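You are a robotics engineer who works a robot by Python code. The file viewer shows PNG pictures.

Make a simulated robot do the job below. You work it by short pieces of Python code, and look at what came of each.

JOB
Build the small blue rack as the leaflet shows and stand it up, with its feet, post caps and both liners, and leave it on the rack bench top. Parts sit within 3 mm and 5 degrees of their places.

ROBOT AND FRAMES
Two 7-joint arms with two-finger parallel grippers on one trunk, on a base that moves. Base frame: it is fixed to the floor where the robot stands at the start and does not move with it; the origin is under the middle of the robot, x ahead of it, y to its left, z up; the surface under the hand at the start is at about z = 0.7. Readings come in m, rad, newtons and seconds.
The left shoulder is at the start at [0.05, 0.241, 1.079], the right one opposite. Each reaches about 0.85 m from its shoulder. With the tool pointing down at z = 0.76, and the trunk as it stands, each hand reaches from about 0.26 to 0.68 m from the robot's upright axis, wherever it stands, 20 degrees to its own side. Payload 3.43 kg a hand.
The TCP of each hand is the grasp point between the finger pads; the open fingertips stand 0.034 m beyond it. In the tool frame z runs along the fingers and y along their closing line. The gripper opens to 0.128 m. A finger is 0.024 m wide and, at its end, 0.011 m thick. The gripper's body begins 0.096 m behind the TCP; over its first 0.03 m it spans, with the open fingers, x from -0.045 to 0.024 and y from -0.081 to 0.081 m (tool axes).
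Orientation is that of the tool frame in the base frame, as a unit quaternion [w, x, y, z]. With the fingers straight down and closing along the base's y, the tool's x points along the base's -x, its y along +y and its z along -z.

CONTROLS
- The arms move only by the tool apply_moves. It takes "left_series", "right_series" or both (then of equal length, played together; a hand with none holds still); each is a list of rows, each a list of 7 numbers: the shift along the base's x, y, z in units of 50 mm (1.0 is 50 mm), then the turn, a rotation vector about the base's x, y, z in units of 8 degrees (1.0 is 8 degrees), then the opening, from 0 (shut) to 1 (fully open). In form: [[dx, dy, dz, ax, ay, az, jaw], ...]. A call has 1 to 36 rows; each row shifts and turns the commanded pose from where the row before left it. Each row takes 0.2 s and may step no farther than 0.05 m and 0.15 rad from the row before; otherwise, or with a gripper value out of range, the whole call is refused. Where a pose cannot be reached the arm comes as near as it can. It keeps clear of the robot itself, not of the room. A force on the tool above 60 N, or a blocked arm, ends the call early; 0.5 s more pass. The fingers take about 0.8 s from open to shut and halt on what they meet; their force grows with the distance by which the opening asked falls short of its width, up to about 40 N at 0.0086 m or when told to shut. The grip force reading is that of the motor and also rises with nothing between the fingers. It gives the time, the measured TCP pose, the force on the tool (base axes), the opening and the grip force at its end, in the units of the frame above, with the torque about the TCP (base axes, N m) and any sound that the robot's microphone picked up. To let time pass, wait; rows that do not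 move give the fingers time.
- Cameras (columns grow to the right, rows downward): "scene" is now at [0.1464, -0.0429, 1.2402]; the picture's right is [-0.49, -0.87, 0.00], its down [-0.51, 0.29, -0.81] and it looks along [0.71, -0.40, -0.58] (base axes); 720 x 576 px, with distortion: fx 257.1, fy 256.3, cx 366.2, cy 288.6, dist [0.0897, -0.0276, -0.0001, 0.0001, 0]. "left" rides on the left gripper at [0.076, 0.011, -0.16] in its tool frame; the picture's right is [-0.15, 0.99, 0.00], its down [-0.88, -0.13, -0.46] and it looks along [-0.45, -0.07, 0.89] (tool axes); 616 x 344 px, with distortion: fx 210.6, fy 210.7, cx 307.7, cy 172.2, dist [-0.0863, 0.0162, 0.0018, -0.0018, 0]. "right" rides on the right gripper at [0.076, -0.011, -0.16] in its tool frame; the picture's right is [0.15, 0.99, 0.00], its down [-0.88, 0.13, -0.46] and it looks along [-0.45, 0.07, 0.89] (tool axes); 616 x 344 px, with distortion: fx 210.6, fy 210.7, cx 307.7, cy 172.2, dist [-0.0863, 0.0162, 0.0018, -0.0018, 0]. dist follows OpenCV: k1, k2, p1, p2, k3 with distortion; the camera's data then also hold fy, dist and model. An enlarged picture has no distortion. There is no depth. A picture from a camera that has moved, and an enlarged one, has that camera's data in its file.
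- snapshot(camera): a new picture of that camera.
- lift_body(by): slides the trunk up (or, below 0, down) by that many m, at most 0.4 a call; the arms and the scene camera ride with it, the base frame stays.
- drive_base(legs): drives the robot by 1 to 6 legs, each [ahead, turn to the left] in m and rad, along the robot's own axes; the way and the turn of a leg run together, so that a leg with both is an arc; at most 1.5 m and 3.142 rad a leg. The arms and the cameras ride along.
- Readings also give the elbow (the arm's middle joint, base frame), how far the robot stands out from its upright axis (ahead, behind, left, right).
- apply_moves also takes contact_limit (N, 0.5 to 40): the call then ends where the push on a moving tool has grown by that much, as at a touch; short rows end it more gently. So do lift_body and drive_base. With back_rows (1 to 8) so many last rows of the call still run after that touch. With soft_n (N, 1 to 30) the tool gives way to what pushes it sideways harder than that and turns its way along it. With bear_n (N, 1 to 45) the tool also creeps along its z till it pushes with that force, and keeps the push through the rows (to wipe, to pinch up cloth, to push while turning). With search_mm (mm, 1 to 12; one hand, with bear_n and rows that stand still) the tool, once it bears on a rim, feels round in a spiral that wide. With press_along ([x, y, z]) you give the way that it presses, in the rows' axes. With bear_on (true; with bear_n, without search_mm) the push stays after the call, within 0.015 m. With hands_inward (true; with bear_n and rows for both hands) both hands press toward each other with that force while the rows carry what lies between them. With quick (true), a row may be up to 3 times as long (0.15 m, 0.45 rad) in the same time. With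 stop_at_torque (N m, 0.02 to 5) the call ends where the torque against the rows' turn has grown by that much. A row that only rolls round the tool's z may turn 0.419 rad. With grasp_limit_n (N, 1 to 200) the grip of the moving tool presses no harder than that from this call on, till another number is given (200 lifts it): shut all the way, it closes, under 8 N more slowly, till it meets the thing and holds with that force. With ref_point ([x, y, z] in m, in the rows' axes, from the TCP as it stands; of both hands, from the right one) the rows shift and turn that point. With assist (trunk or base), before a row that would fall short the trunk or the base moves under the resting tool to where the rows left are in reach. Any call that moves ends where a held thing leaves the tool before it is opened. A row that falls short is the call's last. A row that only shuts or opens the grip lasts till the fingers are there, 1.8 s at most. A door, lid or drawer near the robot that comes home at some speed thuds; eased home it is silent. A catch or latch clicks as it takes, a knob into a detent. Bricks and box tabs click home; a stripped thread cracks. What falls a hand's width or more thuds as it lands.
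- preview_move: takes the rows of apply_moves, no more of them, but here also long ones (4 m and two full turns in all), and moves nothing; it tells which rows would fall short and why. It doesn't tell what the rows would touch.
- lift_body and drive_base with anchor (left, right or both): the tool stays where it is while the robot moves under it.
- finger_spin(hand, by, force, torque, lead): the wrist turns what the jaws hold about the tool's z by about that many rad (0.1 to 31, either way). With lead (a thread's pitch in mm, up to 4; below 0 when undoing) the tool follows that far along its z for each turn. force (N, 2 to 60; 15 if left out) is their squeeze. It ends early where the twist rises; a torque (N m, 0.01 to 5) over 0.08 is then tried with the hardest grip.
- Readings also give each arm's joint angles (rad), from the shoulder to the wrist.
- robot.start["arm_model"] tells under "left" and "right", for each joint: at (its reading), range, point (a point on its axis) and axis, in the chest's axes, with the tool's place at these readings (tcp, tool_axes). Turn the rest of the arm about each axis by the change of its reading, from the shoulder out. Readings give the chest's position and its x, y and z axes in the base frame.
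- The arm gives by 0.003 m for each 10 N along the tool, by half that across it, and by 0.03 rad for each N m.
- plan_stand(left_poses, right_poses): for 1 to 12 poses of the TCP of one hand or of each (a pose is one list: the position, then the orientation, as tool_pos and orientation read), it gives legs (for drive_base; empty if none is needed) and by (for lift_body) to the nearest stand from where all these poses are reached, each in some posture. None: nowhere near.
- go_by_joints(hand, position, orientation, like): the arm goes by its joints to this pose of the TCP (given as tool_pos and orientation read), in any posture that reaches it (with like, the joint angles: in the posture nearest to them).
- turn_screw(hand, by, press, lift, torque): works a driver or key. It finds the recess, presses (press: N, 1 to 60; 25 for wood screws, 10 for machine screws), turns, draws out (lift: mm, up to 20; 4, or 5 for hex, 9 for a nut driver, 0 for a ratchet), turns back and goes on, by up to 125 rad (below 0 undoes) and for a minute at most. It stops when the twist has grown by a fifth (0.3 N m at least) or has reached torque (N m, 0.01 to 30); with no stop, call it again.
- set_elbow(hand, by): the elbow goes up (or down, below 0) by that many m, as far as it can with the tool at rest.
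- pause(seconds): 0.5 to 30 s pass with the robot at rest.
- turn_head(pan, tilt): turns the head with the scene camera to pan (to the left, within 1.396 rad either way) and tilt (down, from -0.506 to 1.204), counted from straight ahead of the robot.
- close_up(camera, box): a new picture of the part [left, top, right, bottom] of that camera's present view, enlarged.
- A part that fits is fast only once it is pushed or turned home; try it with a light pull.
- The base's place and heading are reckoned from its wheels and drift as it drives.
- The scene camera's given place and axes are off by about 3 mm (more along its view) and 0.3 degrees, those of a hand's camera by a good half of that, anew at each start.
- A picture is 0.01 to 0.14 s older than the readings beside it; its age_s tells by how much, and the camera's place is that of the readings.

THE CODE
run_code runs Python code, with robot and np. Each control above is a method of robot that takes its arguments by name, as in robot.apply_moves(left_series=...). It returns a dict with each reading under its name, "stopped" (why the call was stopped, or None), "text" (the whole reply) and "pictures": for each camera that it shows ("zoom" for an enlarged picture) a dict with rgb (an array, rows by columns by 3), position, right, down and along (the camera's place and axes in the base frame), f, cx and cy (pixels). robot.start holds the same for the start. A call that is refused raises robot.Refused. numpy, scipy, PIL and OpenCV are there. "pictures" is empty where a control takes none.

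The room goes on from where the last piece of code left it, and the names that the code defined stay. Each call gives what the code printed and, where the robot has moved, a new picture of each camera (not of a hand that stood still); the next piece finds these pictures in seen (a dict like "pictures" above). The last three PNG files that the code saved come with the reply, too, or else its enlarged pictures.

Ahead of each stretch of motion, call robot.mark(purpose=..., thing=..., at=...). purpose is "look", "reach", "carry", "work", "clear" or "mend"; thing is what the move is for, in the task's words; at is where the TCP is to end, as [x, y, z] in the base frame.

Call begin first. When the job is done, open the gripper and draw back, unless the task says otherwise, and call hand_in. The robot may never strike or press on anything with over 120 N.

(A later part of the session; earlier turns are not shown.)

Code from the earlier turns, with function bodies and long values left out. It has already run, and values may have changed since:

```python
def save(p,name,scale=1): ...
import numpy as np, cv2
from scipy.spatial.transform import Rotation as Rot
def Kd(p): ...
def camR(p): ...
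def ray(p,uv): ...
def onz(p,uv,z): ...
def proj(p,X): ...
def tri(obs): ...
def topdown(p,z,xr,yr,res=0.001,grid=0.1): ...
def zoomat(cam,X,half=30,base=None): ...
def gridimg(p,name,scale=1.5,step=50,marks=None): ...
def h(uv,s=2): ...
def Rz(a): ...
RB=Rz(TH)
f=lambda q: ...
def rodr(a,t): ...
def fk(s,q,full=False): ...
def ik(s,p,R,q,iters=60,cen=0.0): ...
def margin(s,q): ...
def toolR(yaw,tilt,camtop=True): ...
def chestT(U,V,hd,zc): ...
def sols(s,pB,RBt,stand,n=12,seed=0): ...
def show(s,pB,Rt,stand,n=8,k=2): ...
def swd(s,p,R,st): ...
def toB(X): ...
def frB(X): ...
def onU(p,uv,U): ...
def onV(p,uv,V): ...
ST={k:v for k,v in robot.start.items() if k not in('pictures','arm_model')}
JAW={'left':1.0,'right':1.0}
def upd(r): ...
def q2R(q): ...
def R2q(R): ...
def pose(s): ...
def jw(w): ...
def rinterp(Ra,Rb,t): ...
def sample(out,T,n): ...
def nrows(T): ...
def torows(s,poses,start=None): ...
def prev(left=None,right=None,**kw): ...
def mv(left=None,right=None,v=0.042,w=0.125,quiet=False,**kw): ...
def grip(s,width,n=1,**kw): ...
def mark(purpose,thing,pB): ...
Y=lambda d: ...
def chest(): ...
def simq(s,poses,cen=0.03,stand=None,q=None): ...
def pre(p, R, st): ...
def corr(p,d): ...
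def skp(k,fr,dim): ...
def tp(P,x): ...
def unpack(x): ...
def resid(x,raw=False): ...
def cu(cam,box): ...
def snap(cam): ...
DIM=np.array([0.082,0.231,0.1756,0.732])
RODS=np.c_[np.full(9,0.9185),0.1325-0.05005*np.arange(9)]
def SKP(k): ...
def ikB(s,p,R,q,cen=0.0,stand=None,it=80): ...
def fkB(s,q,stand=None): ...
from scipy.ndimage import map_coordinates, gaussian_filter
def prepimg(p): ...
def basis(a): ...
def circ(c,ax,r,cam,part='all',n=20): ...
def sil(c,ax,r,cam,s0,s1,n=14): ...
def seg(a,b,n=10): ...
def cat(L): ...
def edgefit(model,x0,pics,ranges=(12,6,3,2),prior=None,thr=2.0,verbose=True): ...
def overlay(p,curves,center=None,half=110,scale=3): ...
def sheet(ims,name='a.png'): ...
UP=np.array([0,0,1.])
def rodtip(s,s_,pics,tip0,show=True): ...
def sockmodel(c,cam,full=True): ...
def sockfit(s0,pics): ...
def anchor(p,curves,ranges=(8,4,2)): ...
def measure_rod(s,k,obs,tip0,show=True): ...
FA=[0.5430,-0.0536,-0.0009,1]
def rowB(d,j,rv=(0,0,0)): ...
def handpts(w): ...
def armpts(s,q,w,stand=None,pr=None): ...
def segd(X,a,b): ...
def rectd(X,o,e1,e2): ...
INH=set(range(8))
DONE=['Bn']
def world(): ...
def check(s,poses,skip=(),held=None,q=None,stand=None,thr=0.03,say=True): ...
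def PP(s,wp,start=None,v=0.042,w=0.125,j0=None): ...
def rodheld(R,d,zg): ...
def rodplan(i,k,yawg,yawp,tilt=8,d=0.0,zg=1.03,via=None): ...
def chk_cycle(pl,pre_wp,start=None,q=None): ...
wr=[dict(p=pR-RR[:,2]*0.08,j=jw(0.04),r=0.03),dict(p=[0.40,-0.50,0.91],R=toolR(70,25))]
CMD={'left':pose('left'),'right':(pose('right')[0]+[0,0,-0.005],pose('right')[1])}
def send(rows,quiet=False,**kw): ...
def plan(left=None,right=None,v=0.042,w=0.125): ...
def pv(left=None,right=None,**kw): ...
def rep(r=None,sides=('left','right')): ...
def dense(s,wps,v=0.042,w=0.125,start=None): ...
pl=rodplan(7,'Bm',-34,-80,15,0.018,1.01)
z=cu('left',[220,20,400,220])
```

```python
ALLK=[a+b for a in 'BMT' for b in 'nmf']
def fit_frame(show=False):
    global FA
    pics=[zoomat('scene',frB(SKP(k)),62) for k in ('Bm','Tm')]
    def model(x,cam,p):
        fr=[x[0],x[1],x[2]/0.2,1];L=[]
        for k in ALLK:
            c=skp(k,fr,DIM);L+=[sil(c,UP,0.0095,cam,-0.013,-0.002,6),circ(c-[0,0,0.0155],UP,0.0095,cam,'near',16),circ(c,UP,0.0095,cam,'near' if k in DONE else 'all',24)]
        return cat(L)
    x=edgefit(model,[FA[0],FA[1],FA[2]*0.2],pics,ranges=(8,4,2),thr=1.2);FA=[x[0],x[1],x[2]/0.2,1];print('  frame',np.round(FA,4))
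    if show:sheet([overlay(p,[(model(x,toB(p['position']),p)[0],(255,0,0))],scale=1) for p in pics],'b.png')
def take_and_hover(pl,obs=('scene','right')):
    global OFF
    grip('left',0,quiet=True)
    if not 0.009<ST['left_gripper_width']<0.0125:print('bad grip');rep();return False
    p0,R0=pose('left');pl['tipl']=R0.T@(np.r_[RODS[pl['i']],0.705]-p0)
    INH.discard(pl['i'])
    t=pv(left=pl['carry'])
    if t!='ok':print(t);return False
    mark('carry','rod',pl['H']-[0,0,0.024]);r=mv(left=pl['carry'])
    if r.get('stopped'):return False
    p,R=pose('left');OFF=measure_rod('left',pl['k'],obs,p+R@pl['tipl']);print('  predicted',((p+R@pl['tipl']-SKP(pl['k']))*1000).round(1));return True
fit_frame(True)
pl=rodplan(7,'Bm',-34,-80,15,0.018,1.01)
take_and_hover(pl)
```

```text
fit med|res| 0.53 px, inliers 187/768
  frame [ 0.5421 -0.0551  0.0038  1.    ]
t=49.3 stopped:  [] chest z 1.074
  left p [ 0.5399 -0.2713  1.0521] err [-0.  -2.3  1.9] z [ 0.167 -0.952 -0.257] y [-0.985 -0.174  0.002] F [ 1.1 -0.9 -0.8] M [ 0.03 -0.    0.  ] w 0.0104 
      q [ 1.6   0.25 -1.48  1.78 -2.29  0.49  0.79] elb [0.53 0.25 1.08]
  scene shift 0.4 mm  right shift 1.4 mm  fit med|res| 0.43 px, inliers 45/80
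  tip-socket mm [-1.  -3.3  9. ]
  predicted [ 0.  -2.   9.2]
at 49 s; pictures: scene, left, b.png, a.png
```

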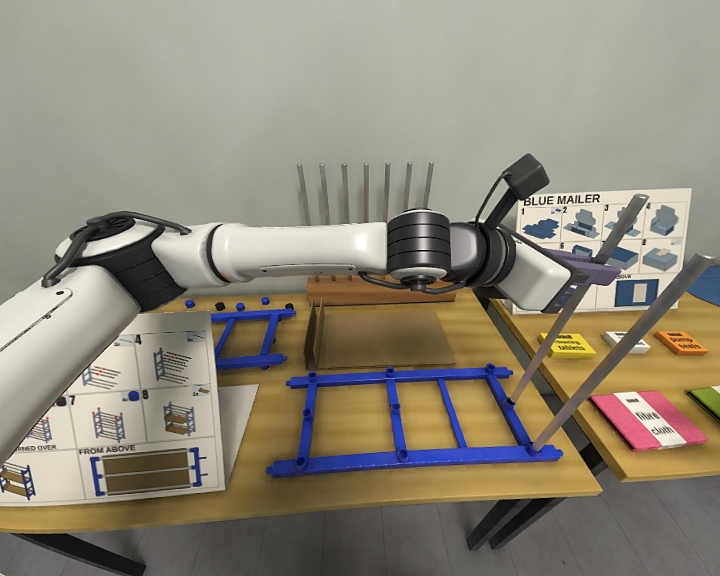

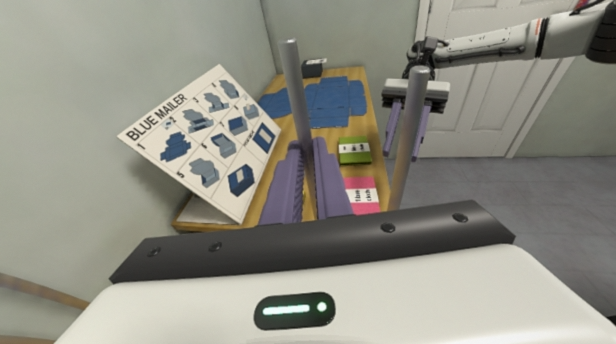

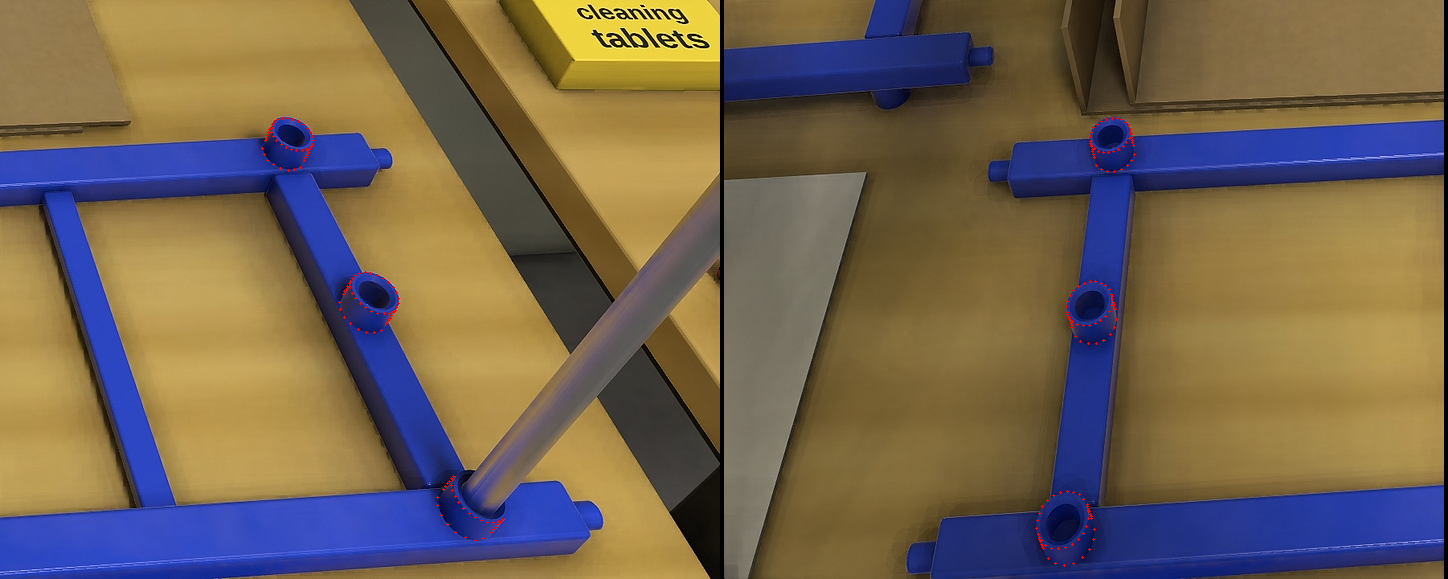

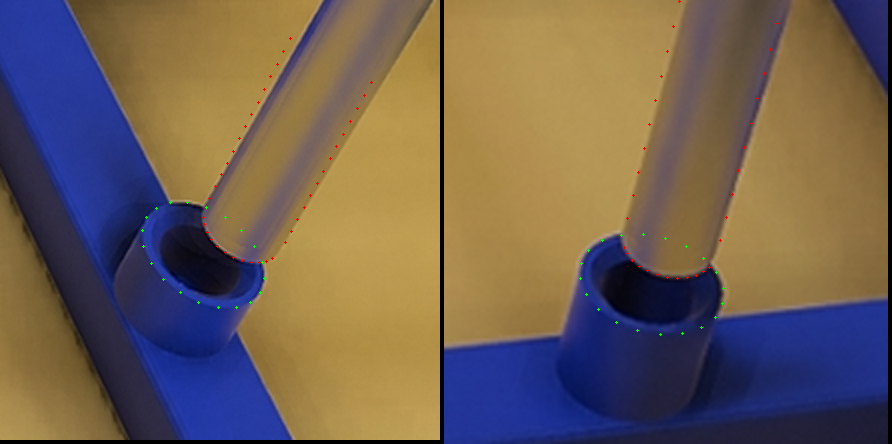

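```python
GD=0.018
def rodtip(s,s_,pics,tip0,show=True):
    p,R=pose(s);p=p+R[:,2]*GD
    def model(x,cam,pic):
        a=p-x[:3];return cat([sil(x[:3],a,0.006,cam,0.003,0.04),circ(x[:3],a,0.0058,cam,'near',24)])
    x=edgefit(model,tip0,pics,ranges=(14,8,4,2))
    if show:sheet([overlay(q,[(model(x,toB(q['position']),q)[0],(255,0,0)),(circ(s_,UP,0.0095,toB(q['position']))[0],(0,255,0))],s_+[0,0,0.01],half=hf,scale=sc) for q,hf,sc in zip(pics,(80,80),(2,2))])
    return x
def insert(pl,off):
    ztop=pose('left')[0][2]-off[2];mark('work','rod',pl['H']-[0,0,0.024])
    rows=[rowB([-off[0],-off[1],-(off[2]-0.005)],0),rowB([0,0,-0.003],0)]+[rowB([0,0,-0.005],0)]*6
    r=send({'left_series':rows},contact_limit=9);dep=ztop-pose('left')[0][2];sn='snap' in r['text']
    print('  depth %.4f'%dep,'SNAP' if sn else 'no snap')
    if sn and dep>0.013:DONE.append(pl['k']);return True
    return False
OFF=measure_rod('left','Bm',('scene','right'),SKP('Bm')+OFF)
insert(pl,OFF)
```

```text
scene shift 0.4 mm  right shift 1.3 mm  fit med|res| 0.23 px, inliers 80/80
  tip-socket mm [-1.1 -2.8  9.1]
t=51.4 stopped: stopped in row 8 (left hand): the force on the tool changed by as much as was asked; the commanded p ['heard: snap'] chest z 1.072
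  left p [ 0.5433 -0.2686  1.0277] err [0. 0. 0.] z [ 0.166 -0.953 -0.253] y [-0.985 -0.171  0.   ] F [-0.3  0.5 -0.3] M [-0.16 -0.07 -0.03] w 0.0104 
      q [ 1.55  0.26 -1.49  1.78 -2.36  0.47  0.81] elb [0.53 0.26 1.07]
  depth 0.0153 SNAP
at 51 s; pictures: scene, left, a.png
```

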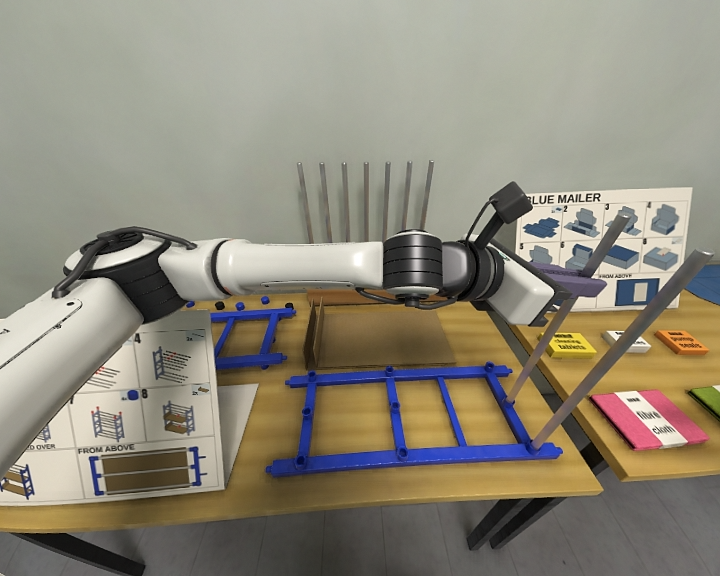

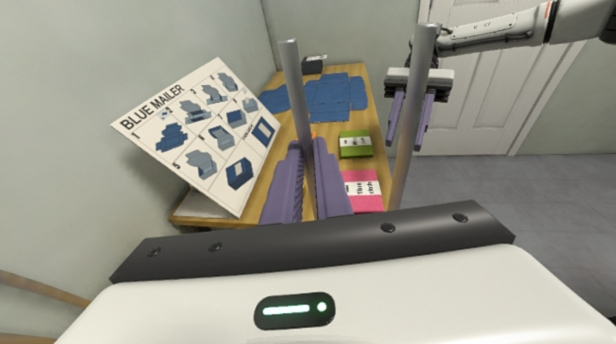

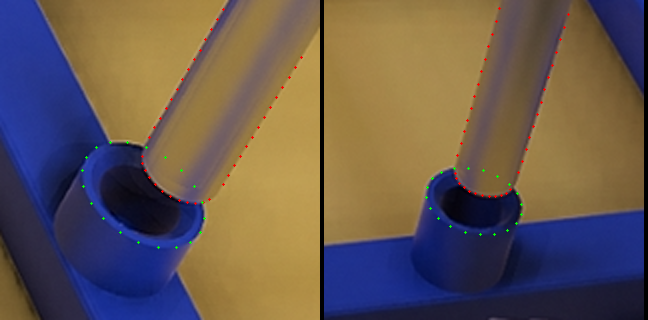

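```python
def next_rod(i,k,yawg,yawp,tilt=15,via=None,back_via=None,zg=1.01,go=True):
    global pl
    pl=rodplan(i,k,yawg,yawp,tilt,GD,zg,via);pl['appr'][0]['j']=jw(0.025)
    p,R=CMD['left'];zh=R[:,2].copy();zh[2]=0;zh/=np.linalg.norm(zh)
    pre_=[dict(p=p-zh*0.06+[0,0,0.005],j=jw(0.028),r=0.025)]+(back_via or [])
    chk_cycle(pl,pre_,CMD['left'])
    t=pv(left=pre_+pl['appr']+pl['carry']);print('  preview',t)
    if t!='ok' or not go:return False
    mark('clear','rod',pre_[0]['p']);grip('left',0.028,quiet=True)
    mark('reach','rod',pl['G']);r=mv(left=pre_+pl['appr'])
    if r.get('stopped') or np.linalg.norm(pose('left')[0]-pl['G'])>0.004:return False
    fit_frame()
    pl=rodplan(i,k,yawg,yawp,tilt,GD,zg,via)
    return take_and_hover(pl)
next_rod(6,'Bf',-34,-70,go=False)
```

```text
left 28 rows; q [ 1.49  0.08 -1.37  0.84 -2.54  0.5   0.81] m 0.20 err 0.000 {'wall': (0.027, 'hand', 27), 'rod5': (0.004, 'hand', 27), 'Bm': (0.006, 'hand', 0)}
   left 30 rows; q [ 1.49  0.22 -1.42  1.62 -2.41  0.55  0.78] m 0.34 err 0.000 {'rod5': (0.011, 'hand', 0)}
     elbow [0.53 0.24 1.05]
  preview ok
at 51 s; pictures: scene
```

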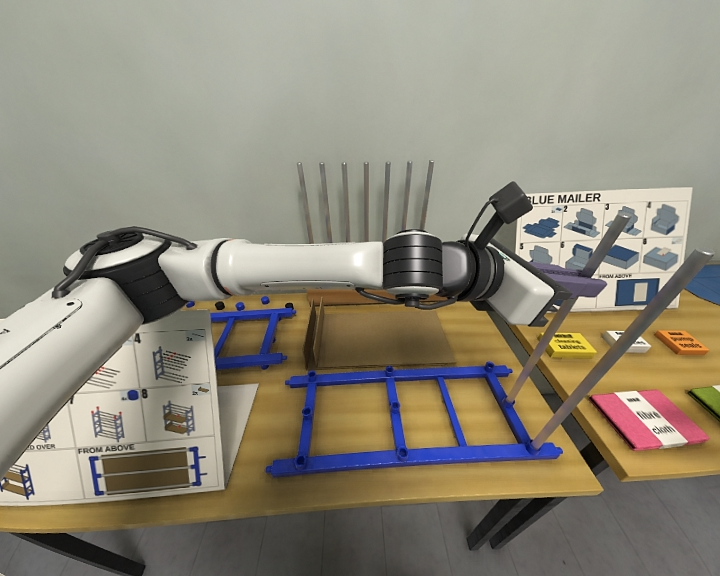

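```python
if next_rod(6,'Bf',-34,-72,zg=1.03) and np.hypot(*OFF[:2])<0.006 and 0.004<OFF[2]<0.014: insert(pl,OFF)
```

```text
left 28 rows; q [ 1.54  0.08 -1.39  0.84 -2.47  0.52  0.79] m 0.26 err 0.000 {'wall': (0.027, 'hand', 27), 'rod5': (0.004, 'hand', 27), 'Bm': (0.006, 'hand', 0)}
   left 30 rows; q [ 1.55  0.23 -1.43  1.6  -2.27  0.51  0.7 ] m 0.40 err 0.000 {'rod5': (0.011, 'hand', 0)}
     elbow [0.53 0.24 1.07]
  preview ok
t=55.4 stopped:  [] chest z 1.076
  left p [ 0.9042 -0.1572  1.0356] err [0.1 1.3 0.9] z [ 0.799 -0.539 -0.266] y [-0.558 -0.83   0.003] F [ 0.  -0.1 -0.2] M [-0.04 -0.02  0.03] w 0.0253 
      q [ 1.54  0.08 -1.41  0.84 -2.46  0.52  0.8 ] elb [0.52 0.2  1.07]
  fit med|res| 0.48 px, inliers 192/744
  frame [ 0.5436 -0.0545  0.0079  1.    ]
t=59.4 stopped:  [] chest z 1.076
  left p [ 0.6226 -0.2666  1.0692] err [ 0.5  1.7 -1. ] z [ 0.303 -0.916 -0.263] y [-0.95  -0.314 -0.003] F [-0.5 -0.2 -0.8] M [-0.01 -0.    0.03] w 0.0103 
      q [ 1.56  0.22 -1.38  1.59 -2.2   0.55  0.63] elb [0.53 0.24 1.07]
  scene shift 0.4 mm  right shift 1.5 mm  fit med|res| 0.23 px, inliers 79/80
  tip-socket mm [ 2.3 -1.7  7.1]
  predicted [1.8 0.2 6.3]
t=61.5 stopped: stopped in row 8 (left hand): the force on the tool changed by as much as was asked; the commanded p ['heard: snap'] chest z 1.075
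  left p [ 0.6178 -0.2665  1.0463] err [0. 0. 0.] z [ 0.305 -0.916 -0.259] y [-0.949 -0.316 -0.001] F [-0.3 -0.1 -0.7] M [-0.15 -0.11  0.  ] w 0.0103 
      q [ 1.5   0.23 -1.39  1.62 -2.29  0.54  0.68] elb [0.53 0.24 1.06]
  depth 0.0158 SNAP
at 62 s; pictures: scene, left, a.png
```

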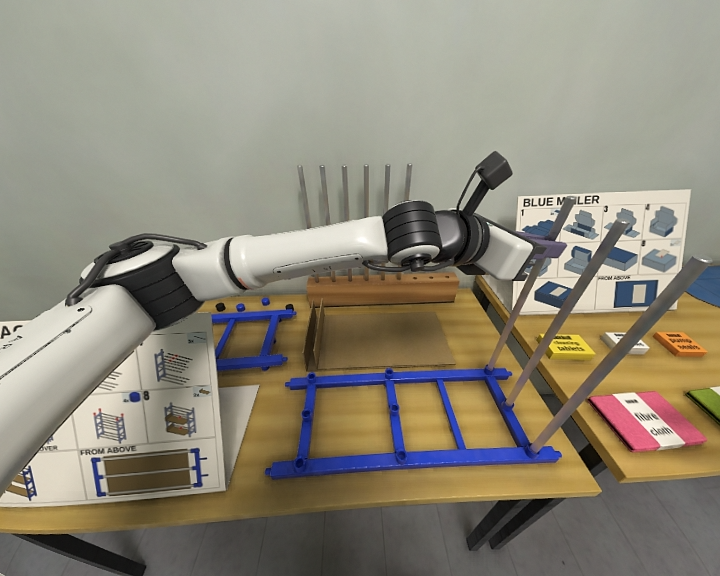

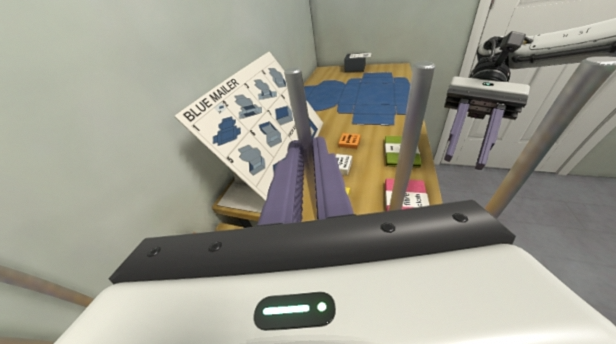

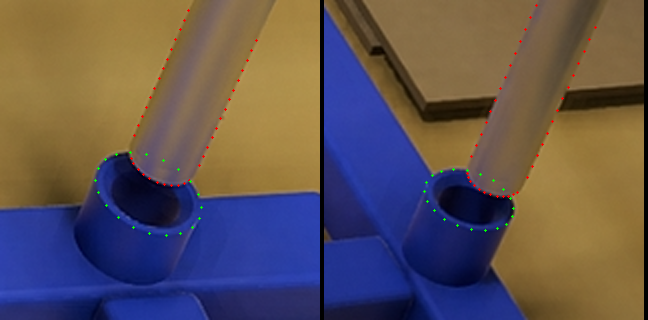

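```python
def chk_cycle(pl,pre_wp,start=None,q=None):
    global CLR
    P=PP('left',pre_wp+pl['appr'],start,j0=jw(0.03));Q,b1=check('left',P,skip=['rod%d'%pl['i']],q=q)
    INH.discard(pl['i'])
    P=PP('left',pl['carry']+[dict(p=pl['H']-[0,0,0.024])],(pl['G'],pl['Rg']),j0=0);Q,b2=check('left',P,skip=['holder','bench'],held=rodheld(pl['Rg'],pl['d'],pl['zg']),q=Q[-1]);INH.add(pl['i'])
    print('     elbow',fkB('left',Q[-1])[2][3].round(2))
    CLR=all(v_[0]>0.018 or (n.startswith('rod') and v_[1]=='hand' and v_[0]>0.002) or (n==DONE[-1] and v_[2]<4 and v_[0]>0.002) for b in (b1,b2) for n,v_ in b.items())
    return Q[-1]
def cycle(*a,**k):
    next_rod(*a,go=False,**k)
    if not CLR:print('NOT CLEAR');return
    import io,contextlib
    if next_rod(*a,**k) and np.hypot(*OFF[:2])<0.006 and 0.004<OFF[2]<0.014: insert(pl,OFF)
cycle(5,'Mf',-33,-70,zg=1.04)
```

```text
left 26 rows; q [ 1.5   0.24 -1.32  1.03 -2.51  0.59  0.77] m 0.28 err 0.000 {'wall': (0.027, 'hand', 25), 'rod4': (0.005, 'hand', 25), 'Bf': (0.006, 'hand', 0)}
   left 30 rows; q [ 1.48  0.97 -1.32  2.12 -1.81  0.46  0.29] m 0.37 err 0.000 {'rod4': (0.012, 'hand', 3)}
     elbow [0.46 0.46 1.06]
  preview ok
   left 26 rows; q [ 1.5   0.24 -1.32  1.03 -2.51  0.59  0.77] m 0.28 err 0.000 {'wall': (0.027, 'hand', 25), 'rod4': (0.005, 'hand', 25), 'Bf': (0.006, 'hand', 0)}
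   left 30 rows; q [ 1.48  0.97 -1.32  2.12 -1.81  0.46  0.29] m 0.37 err 0.000 {'rod4': (0.012, 'hand', 3)}
     elbow [0.46 0.46 1.06]
  preview ok
t=65.4 stopped:  [] chest z 1.075
  left p [ 0.9035 -0.1054  1.0438] err [-0.4  3.3 -0.9] z [ 0.805 -0.53  -0.268] y [-0.55  -0.835  0.   ] F [-0.1  0.3 -0.3] M [-0.01  0.01 -0.01] w 0.0255 
      q [ 1.49  0.25 -1.3   1.04 -2.48  0.59  0.74] elb [0.53 0.25 1.06]
  fit med|res| 0.40 px, inliers 162/720
  frame [ 0.5413 -0.0526  0.0039  1.    ]
t=69.2 stopped:  [] chest z 1.074
  left p [ 0.6168 -0.0365  1.0816] err [-0.5 -0.5  1.4] z [ 0.326 -0.907 -0.265] y [-0.941 -0.339  0.004] F [ 0.9 -0.6 -0.6] M [ 0.    0.03 -0.02] w 0.0106 
      q [ 1.46  0.95 -1.19  2.11 -1.73  0.57  0.26] elb [0.46 0.46 1.06]
  scene shift 0.5 mm  right shift 4.1 mm  fit med|res| 0.25 px, inliers 61/80
  tip-socket mm [-4.2 -2.4 10.8]
  predicted [-1.3 -4.  10.3]
t=71.5 stopped: stopped in row 8 (left hand): the force on the tool changed by as much as was asked; the commanded p ['heard: snap'] chest z 1.074
  left p [ 0.6218 -0.033   1.0559] err [0. 0. 0.] z [ 0.329 -0.908 -0.259] y [-0.94  -0.34  -0.002] F [ 0.1  0.  -0.2] M [-0.17 -0.09 -0.08] w 0.0106 
      q [ 1.39  0.97 -1.2   2.11 -1.76  0.51  0.21] elb [0.46 0.46 1.04]
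  depth 0.0149 SNAP
at 71 s; pictures: scene, left, a.png
```

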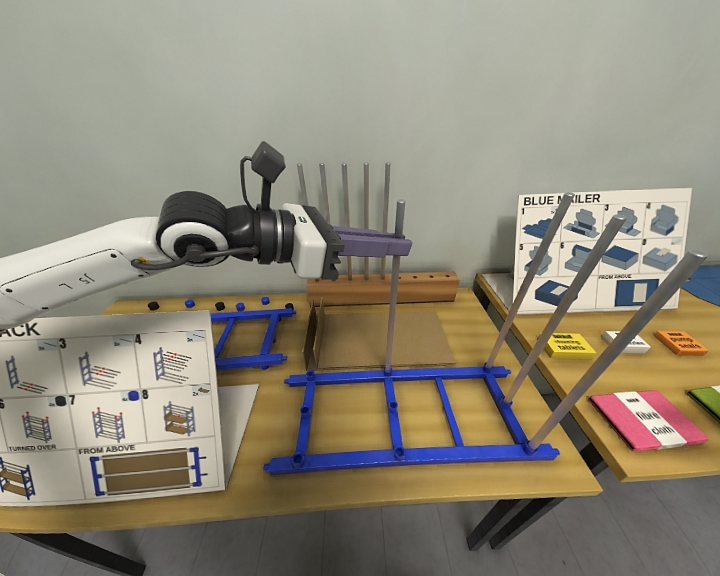

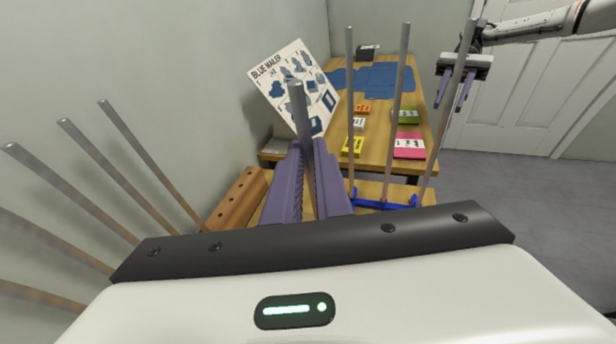

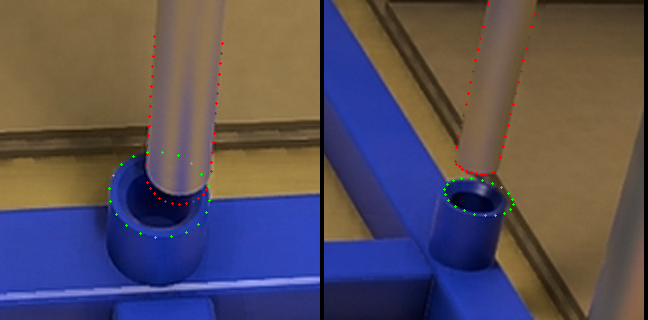

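```python
def gscore(p,X,T,rg=8,step=0.5,cap=12):
    uv=proj(p,frB(X));t=proj(p,frB(X+T*1e-4))-uv;t/=np.linalg.norm(t,axis=1)[:,None]+1e-12;nn=np.c_[-t[:,1],t[:,0]];im=prepimg(p)
    s=np.arange(-rg,rg+.01,step);SX,SY=np.meshgrid(s,s);Q=uv[None]+np.c_[SX.ravel(),SY.ravel()][:,None,:]
    f=lambda Q:np.stack([map_coordinates(im[...,k],[Q[...,1],Q[...,0]],order=1,mode='nearest') for k in range(3)],-1)
    G=np.linalg.norm(f(Q+nn)-f(Q-nn),axis=-1)/2;sc=np.sqrt(np.minimum(G,cap*2)).mean(1);i=sc.argmax()
    return np.array([SX.ravel()[i],SY.ravel()[i]]),sc[i]
def shiftcam(p,X0,duv):
    """move the camera across its sight so that X0 is drawn duv farther"""
    X=frB(X0);uv=proj(p,X);v=ray(p,uv+duv);dist=np.linalg.norm(X-p['position']);q=dict(p);q['position']=X-v*dist;return q
def anchor(p,curves,rg=8):
    X,T=curves(toB(p['position']));d,sc=gscore(p,X,T,rg);q=shiftcam(p,X.mean(0),d)
    return q,np.linalg.norm(q['position']-p['position'])
def rodtip(s,s_,pics,tip0,show=True):
    p,R=pose(s);p=p+R[:,2]*GD
    def model(x,cam,pic):
        a=p-x[:3];return cat([sil(x[:3],a,0.006,cam,0.003,0.04),circ(x[:3],a,0.0058,cam,'near',40)])
    x=edgefit(model,tip0,pics,ranges=(12,8,4,2),prior=[0.01,0.01,0.0003])
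    if show:sheet([overlay(q,[(model(x,toB(q['position']),q)[0],(255,0,0)),(circ(s_,UP,0.0095,toB(q['position']))[0],(0,255,0))],s_+[0,0,0.01],half=hf,scale=sc) for q,hf,sc in zip(pics,(80,80),(2,2))])
    return x
def fit_frame(show=False):
    global FA
    pics=[zoomat('scene',frB(SKP(k)),62) for k in ('Bm','Tm')];obs=[]
    for p,ks in zip(pics,(('Bn','Bm','Bf'),('Tn','Tm','Tf'))):
        X,T=cat([sockmodel(SKP(k),toB(p['position']),k not in DONE) for k in ks]);d,sc=gscore(p,X,T,20,1)
        obs.append(toB(onz(p,proj(p,frB(SKP(ks[1])))+d,DIM[3])))
    d=obs[1]-obs[0];FA=[*(obs[0]+d*DIM[1]/(DIM[1]+DIM[2]))[:2],np.arctan2(-d[0],d[1]),1]
    def model(x,cam,p):
        fr=[x[0],x[1],x[2]/0.2,1];return cat([sockmodel(skp(k,fr,DIM),cam,k not in DONE) for k in ALLK])
    x=edgefit(model,[FA[0],FA[1],FA[2]*0.2],pics,ranges=(3,2),thr=1.2,verbose=False);FA=[x[0],x[1],x[2]/0.2,1];print('  frame',np.round(FA,4))
    if show:sheet([overlay(p,[(model(x,toB(p['position']),p)[0],(255,0,0))],scale=1) for p in pics],'b.png')
fit_frame(True)
vM=lambda k:[dict(p=[0.76,0.0,1.13],R=toolR(-50,15)),dict(p=[SKP(k)[0]+0.04,0.035,1.12],R=toolR(-78,15))]
next_rod(4,'Mm',-35,-85,zg=1.04,via=vM('Mm'),back_via=[dict(p=[0.70,0.04,1.06],R=toolR(-58,15))],go=False);print(CLR)
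```

```text
frame [ 0.5461 -0.0501  0.001   1.    ]
   left 24 rows; q [ 1.45  0.39 -1.23  1.17 -2.4   0.58  0.61] m 0.32 err 0.000 {'wall': (0.027, 'hand', 23), 'rod3': (0.004, 'hand', 23), 'Mf': (0.009, 'hand', 0)}
   left 34 rows; q [ 1.33  1.02 -1.13  2.2  -1.3   0.54 -0.24] m 0.32 err 0.000 {'rod3': (0.011, 'hand', 3)}
     elbow [0.44 0.47 1.04]
  preview ok
True
at 71 s; pictures: scene, b.png
```

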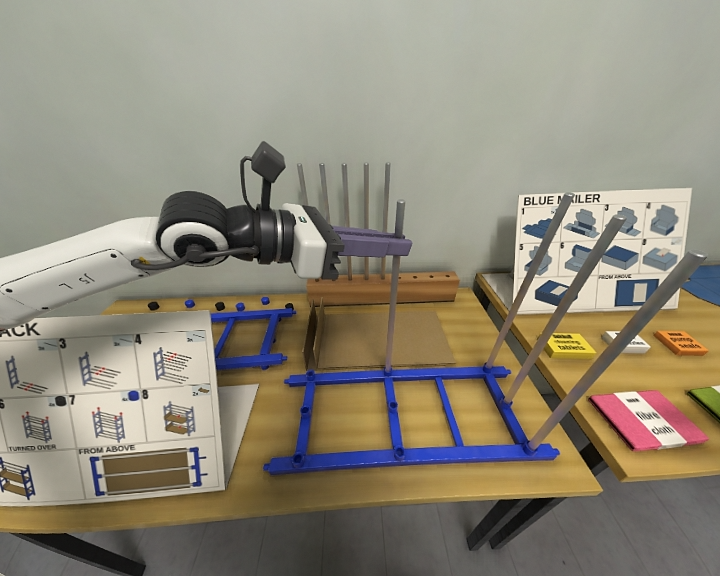

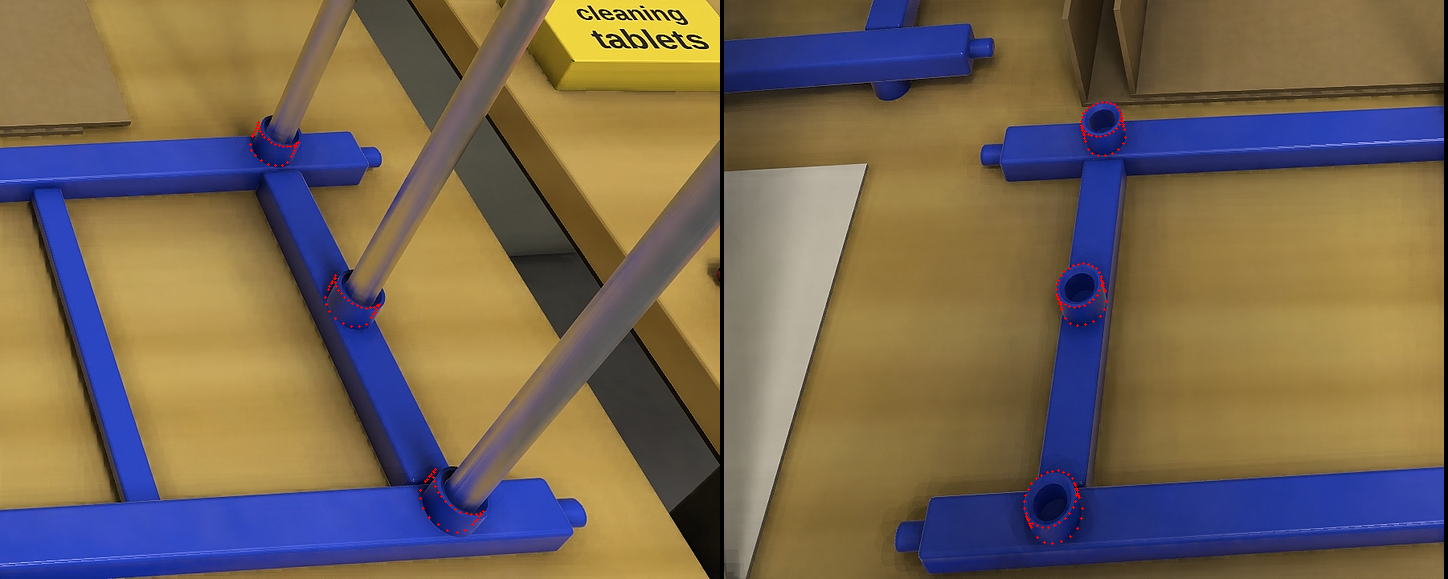

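```python
def cycle(*a,**k):
    import io,contextlib
    with contextlib.redirect_stdout(io.StringIO()) as f: next_rod(*a,go=False,**k)
    if not CLR:print(f.getvalue(),'NOT CLEAR');return
    if next_rod(*a,**k):
        p,R=pose('left');pred=p+R@pl['tipl']-SKP(pl['k'])
        if np.hypot(*OFF[:2])<0.007 and 0.004<OFF[2]<0.014 and np.linalg.norm(pred-OFF)<0.003: insert(pl,OFF)
        else:print('check the picture')
cycle(4,'Mm',-35,-85,zg=1.05,via=vM('Mm'),back_via=[dict(p=[0.70,0.04,1.07],R=toolR(-58,15))])
```

```text
left 24 rows; q [ 1.47  0.39 -1.24  1.16 -2.37  0.59  0.6 ] m 0.32 err 0.000 {'wall': (0.027, 'hand', 23), 'rod3': (0.004, 'hand', 23), 'Mf': (0.009, 'hand', 0)}
   left 34 rows; q [ 1.36  1.02 -1.13  2.19 -1.28  0.55 -0.23] m 0.32 err 0.000 {'rod3': (0.011, 'hand', 2)}
     elbow [0.45 0.47 1.04]
  preview ok
t=75.1 stopped:  [] chest z 1.074
  left p [ 0.9038 -0.0591  1.0535] err [-0.5 -1.  -1.2] z [ 0.788 -0.555 -0.268] y [-0.575 -0.818  0.001] F [ 0.2 -0.  -0.8] M [ 0.03 -0.01  0.02] w 0.0247 
      q [ 1.46  0.38 -1.22  1.16 -2.36  0.6   0.57] elb [0.53 0.3  1.05]
  frame [ 0.5453 -0.0501 -0.0023  1.    ]
t=80.0 stopped:  [] chest z 1.074
  left p [ 0.543  -0.0337  1.089 ] err [-0.8 -0.9 -1.2] z [ 0.076 -0.96  -0.268] y [-0.997 -0.079  0.002] F [ 0.2 -0.2 -1. ] M [ 0.06 -0.   -0.05] w 0.0103 
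      q [ 1.33  0.97 -1.    2.17 -1.31  0.66 -0.16] elb [0.45 0.46 1.04]
  scene shift 0.2 mm  right shift 4.1 mm  fit med|res| 0.25 px, inliers 68/96
  tip-socket mm [-1.1 -1.1  7.2]
  predicted [ 0.3 -0.7  8.1]
t=82.1 stopped: stopped in row 8 (left hand): the force on the tool changed by as much as was asked; the commanded p ['heard: snap'] chest z 1.072
  left p [ 0.546  -0.0337  1.0654] err [0. 0. 0.] z [ 0.081 -0.962 -0.26 ] y [-0.996 -0.084 -0.001] F [ 0.6 -0.3  0. ] M [-0.22 -0.13  0.06] w 0.0103 
      q [ 1.29  1.   -1.04  2.18 -1.31  0.6  -0.22] elb [0.45 0.47 1.03]
  depth 0.0164 SNAP
at 82 s; pictures: scene, left, a.png
```

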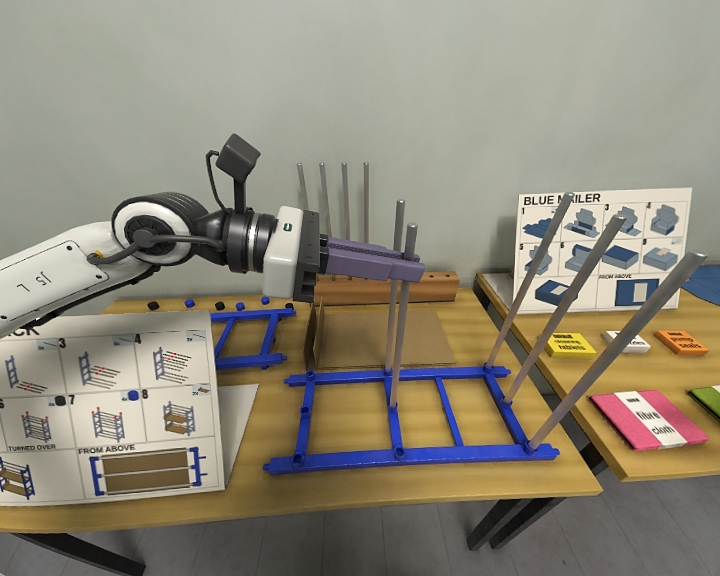

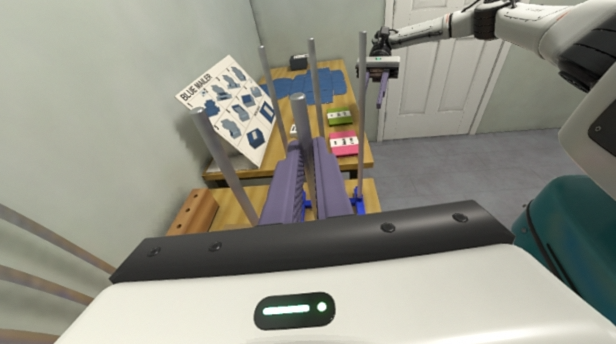

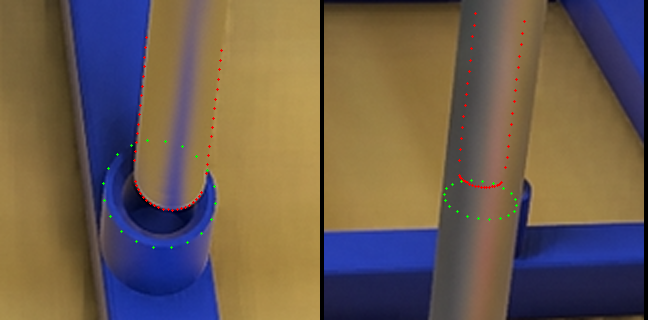

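```python
take_and_hover.__defaults__=(('scene',),)
vM=[dict(p=[0.76,0.02,1.14],R=toolR(-50,15)),dict(p=[0.52,0.04,1.13],R=toolR(-90,15))]
cycle(3,'Mn',-35,-98,zg=1.06,via=vM,back_via=[dict(p=[0.68,0.05,1.08],R=toolR(-62,15))])
```

```text
left 26 rows; q [ 1.46  0.52 -1.19  1.25 -2.27  0.61  0.49] m 0.30 err 0.000 {'wall': (0.027, 'hand', 25), 'rod2': (0.004, 'hand', 25), 'Mm': (0.007, 'hand', 0)}
   left 38 rows; q [ 1.28  1.   -0.99  2.28 -1.07  0.66 -0.39] m 0.24 err 0.000 {'rod2': (0.011, 'hand', 2)}
     elbow [0.45 0.47 1.03]
  preview ok
t=86.0 stopped:  [] chest z 1.075
  left p [ 0.9042 -0.0029  1.0644] err [-0.1  5.2 -0.3] z [ 0.788 -0.554 -0.269] y [-0.575 -0.818  0.003] F [ 0.2  0.5 -0.8] M [-0.01 -0.01  0.  ] w 0.0247 
      q [ 1.41  0.51 -1.12  1.26 -2.27  0.64  0.44] elb [0.52 0.34 1.04]
at 86 s; pictures: scene, left
```

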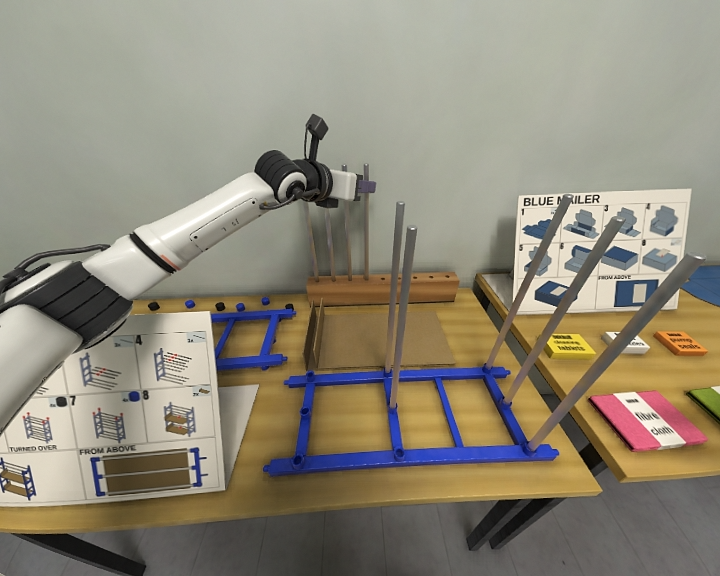

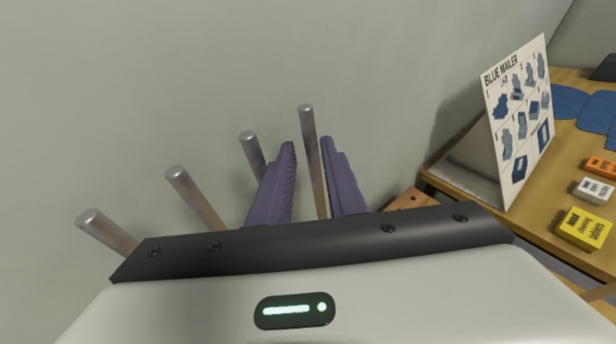

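```python
def recentre(s,G,tol=0.002):
    e=G-pose(s)[0]
    if np.linalg.norm(e)>tol:
        send({s+'_series':[rowB(e*0.8,JAW[s])]},quiet=True);CMD[s]=(CMD[s][0]-e*0.8,CMD[s][1])
def finish_cycle():
    p,R=pose('left');pred=p+R@pl['tipl']-SKP(pl['k'])
    if np.hypot(*OFF[:2])<0.007 and 0.004<OFF[2]<0.014 and np.linalg.norm(pred-OFF)<0.003: insert(pl,OFF)
    else:print('check the picture')
recentre('left',pl['G']);rep(None,['left']);fit_frame()
pl=rodplan(3,'Mn',-35,-98,15,GD,1.06,vM)
if take_and_hover(pl):finish_cycle()
```

```text
left p [ 0.9035 -0.0095  1.0644] err [-0.7 -1.4 -0.3] z [ 0.788 -0.555 -0.267] y [-0.575 -0.818  0.004] F [ 0.1 -0.3  0.3] M [-0.01  0.02  0.01] w 0.0247 
      q [ 1.42  0.5  -1.12  1.25 -2.28  0.64  0.45] elb [0.52 0.33 1.04]
  frame [ 0.5444 -0.0496  0.0003  1.    ]
t=91.3 stopped:  [] chest z 1.077
  left p [ 0.4651 -0.0352  1.1014] err [ 0.2 -2.8  1.2] z [-0.132 -0.956 -0.262] y [-0.991  0.136  0.002] F [0.2 0.6 0. ] M [ 0.02 -0.02  0.01] w 0.0106 
      q [ 1.23  0.93 -0.85  2.26 -1.14  0.77 -0.27] elb [0.46 0.45 1.03]
  scene shift 0.4 mm  fit med|res| 0.20 px, inliers 50/48
  tip-socket mm [-1.9 -6.1  9.6]
  predicted [ 1.7 -4.4  9.6]
check the picture
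at 91 s; pictures: scene, left, a.png
```

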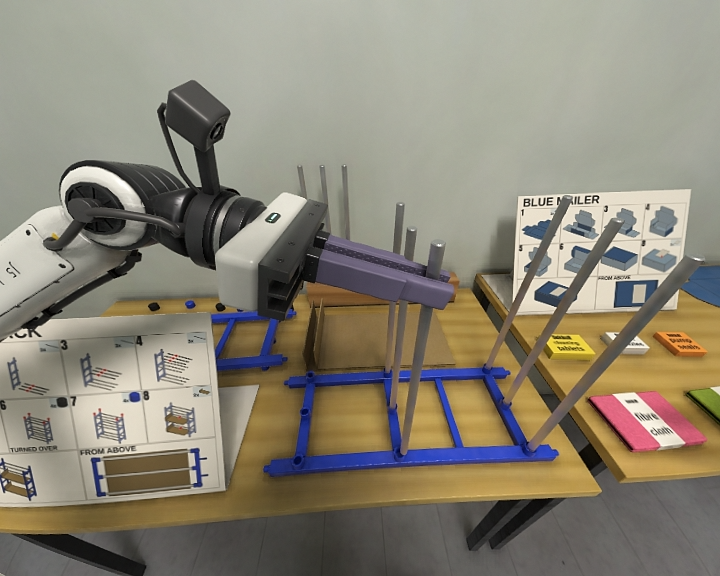

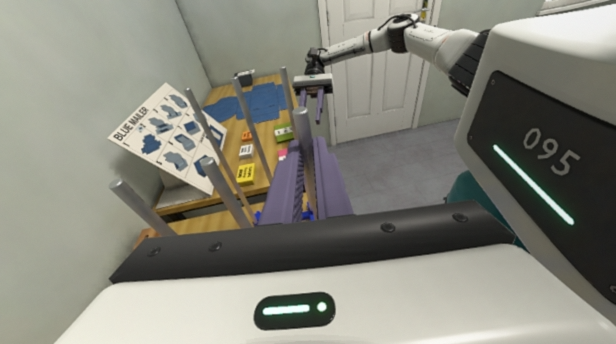

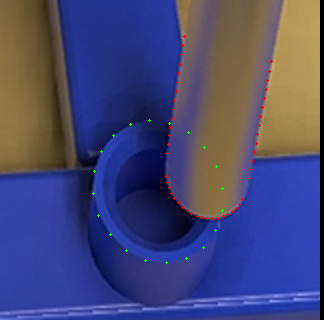

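```python
def nudge(s,k,off,h=0.006):
    p,R=pose(s);send({s+'_series':[rowB([-off[0]*0.8,-off[1]*0.8,-(off[2]-h)],0),rowB([0,0,0],0)]},quiet=True)
    p2,R2=pose(s);return measure_rod(s,k,('scene',),SKP(k)+off+(p2+R2@pl['tipl'])-(p+R@pl['tipl']))
def insert(pl,off):
    ztop=pose('left')[0][2]-off[2];mark('work','rod',pl['H']-[0,0,0.024]);c0=CMD['left']
    rows=[rowB([-off[0]*0.8,-off[1]*0.8,-max(off[2]-0.005,0.001)],0),rowB([0,0,-0.003],0)]+[rowB([0,0,-0.005],0)]*6
    r=send({'left_series':rows},contact_limit=9);dep=ztop-pose('left')[0][2];sn='snap' in r['text']
    CMD['left']=(np.r_[c0[0][:2]-off[:2]*0.8,pose('left')[0][2]],c0[1])
    print('  depth %.4f'%dep,'SNAP' if sn else 'no snap')
    if sn and dep>0.013:DONE.append(pl['k']);return True
    return False
OFF=nudge('left','Mn',OFF)
if np.hypot(*OFF[:2])<0.003:insert(pl,OFF)
```

```text
scene shift 0.6 mm  fit med|res| 0.23 px, inliers 51/48
  tip-socket mm [ 0.5 -1.6  5.3]
t=94.0 stopped: stopped in row 8 (left hand): the force on the tool changed by as much as was asked; the commanded p ['heard: snap'] chest z 1.076
  left p [ 0.4662 -0.0299  1.0765] err [0. 0. 0.] z [-0.134 -0.957 -0.258] y [-0.99   0.139 -0.   ] F [ 0.4 -0.2 -0.1] M [-0.14 -0.02  0.  ] w 0.0106 
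      q [ 1.15  0.97 -0.84  2.29 -1.14  0.74 -0.35] elb [0.44 0.46 1.01]
  depth 0.0152 SNAP
at 94 s; pictures: scene, left, a.png
```

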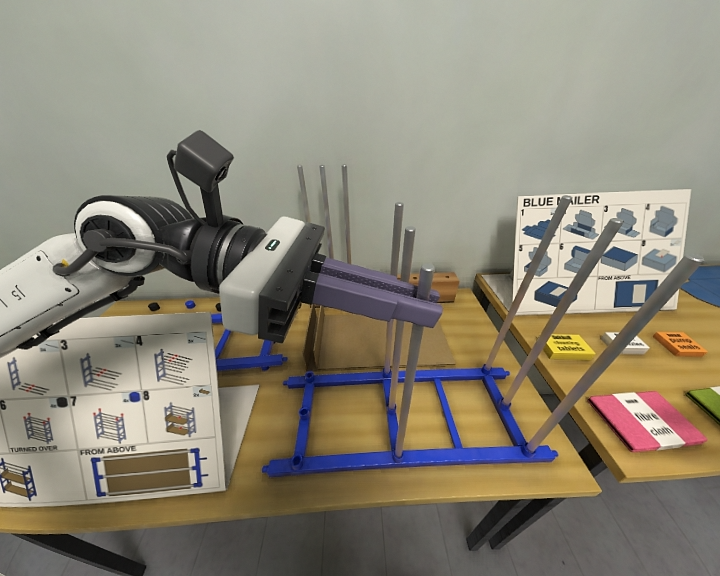

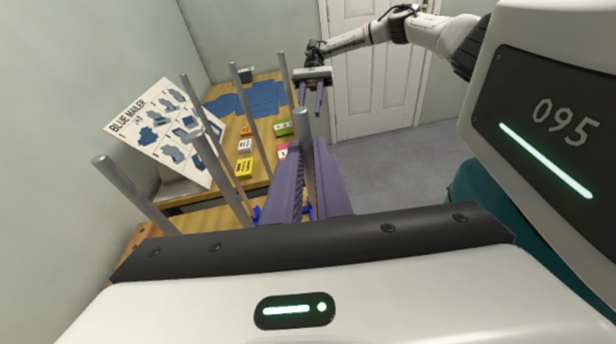

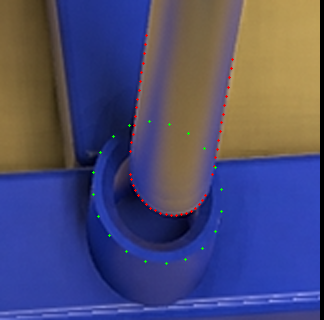

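```python
mark('clear','rod',pose('left')[0]);grip('left',0.028,quiet=True)
r=upd(robot.set_elbow(hand='left',by=0.10));CMD['left']=pose('left');rep(r,['left'])
_grip=grip
def grip(s,width,n=1,**kw):
    if abs(JAW[s]-jw(width))<1e-6 and width>0:return
    return _grip(s,width,n,**kw)
def next_rod(i,k,yawg,yawp,tilt=15,via=None,back_via=None,zg=1.01,go=True):
    global pl
    pl=rodplan(i,k,yawg,yawp,tilt,GD,zg,via);pl['appr'][0]['j']=jw(0.026)
    p,R=CMD['left'];zh=R[:,2].copy();zh[2]=0;zh/=np.linalg.norm(zh)
    pre_=[dict(p=p-zh*0.06+[0,0,0.005],j=jw(0.028),r=0.025)]+(back_via or [])
    chk_cycle(pl,pre_,CMD['left'])
    t=pv(left=pre_+pl['appr']+pl['carry']);print('  preview',t)
    if t!='ok' or not go:return False
    mark('clear','rod',pre_[0]['p']);grip('left',0.028,quiet=True)
    mark('reach','rod',pl['G']);r=mv(left=pre_+pl['appr'])
    if r.get('stopped') or np.linalg.norm(pose('left')[0]-pl['G'])>0.007:return False
    recentre('left',pl['G'],0.003);fit_frame()
    pl=rodplan(i,k,yawg,yawp,tilt,GD,zg,via)
    return take_and_hover(pl)
viaT=[dict(p=[0.72,0.10,1.16],R=toolR(-62,15)),dict(p=[0.56,0.14,1.14],R=toolR(-90,15))]
bvT=[dict(p=[0.68,0.07,1.08],R=toolR(-64,15))]
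next_rod(2,'Tn',-35,-100,zg=1.06,via=viaT,back_via=bvT,go=False);print(CLR)
```

```text
t=96.2 stopped:  [] chest z 1.074
  left p [ 0.4659 -0.0297  1.0773] err [0. 0. 0.] z [-0.131 -0.955 -0.268] y [-0.991  0.136 -0.002] F [ 0.3 -0.1 -0.5] M [-0.02  0.   -0.03] w 0.0274 
      q [ 1.78  1.09 -1.55  2.29 -0.69  0.47 -0.7 ] elb [0.43 0.49 1.11]
   left 30 rows; q [ 1.73  0.68 -1.66  1.32 -2.1   0.38  0.67] m 0.23 err 0.000 {'wall': (0.027, 'hand', 29), 'rod1': (0.003, 'hand', 29), 'Mn': (0.008, 'hand', 0)}
   left 36 rows; q [ 1.41  1.64 -1.18  2.21 -0.28  1.04 -1.2 ] m 0.31 err 0.000 {'lips': (0.016, 'held', 20), 'rod1': (0.011, 'hand', 2)}
     elbow [0.28 0.56 1.08]
  preview ok
False
at 96 s; pictures: scene, left
```

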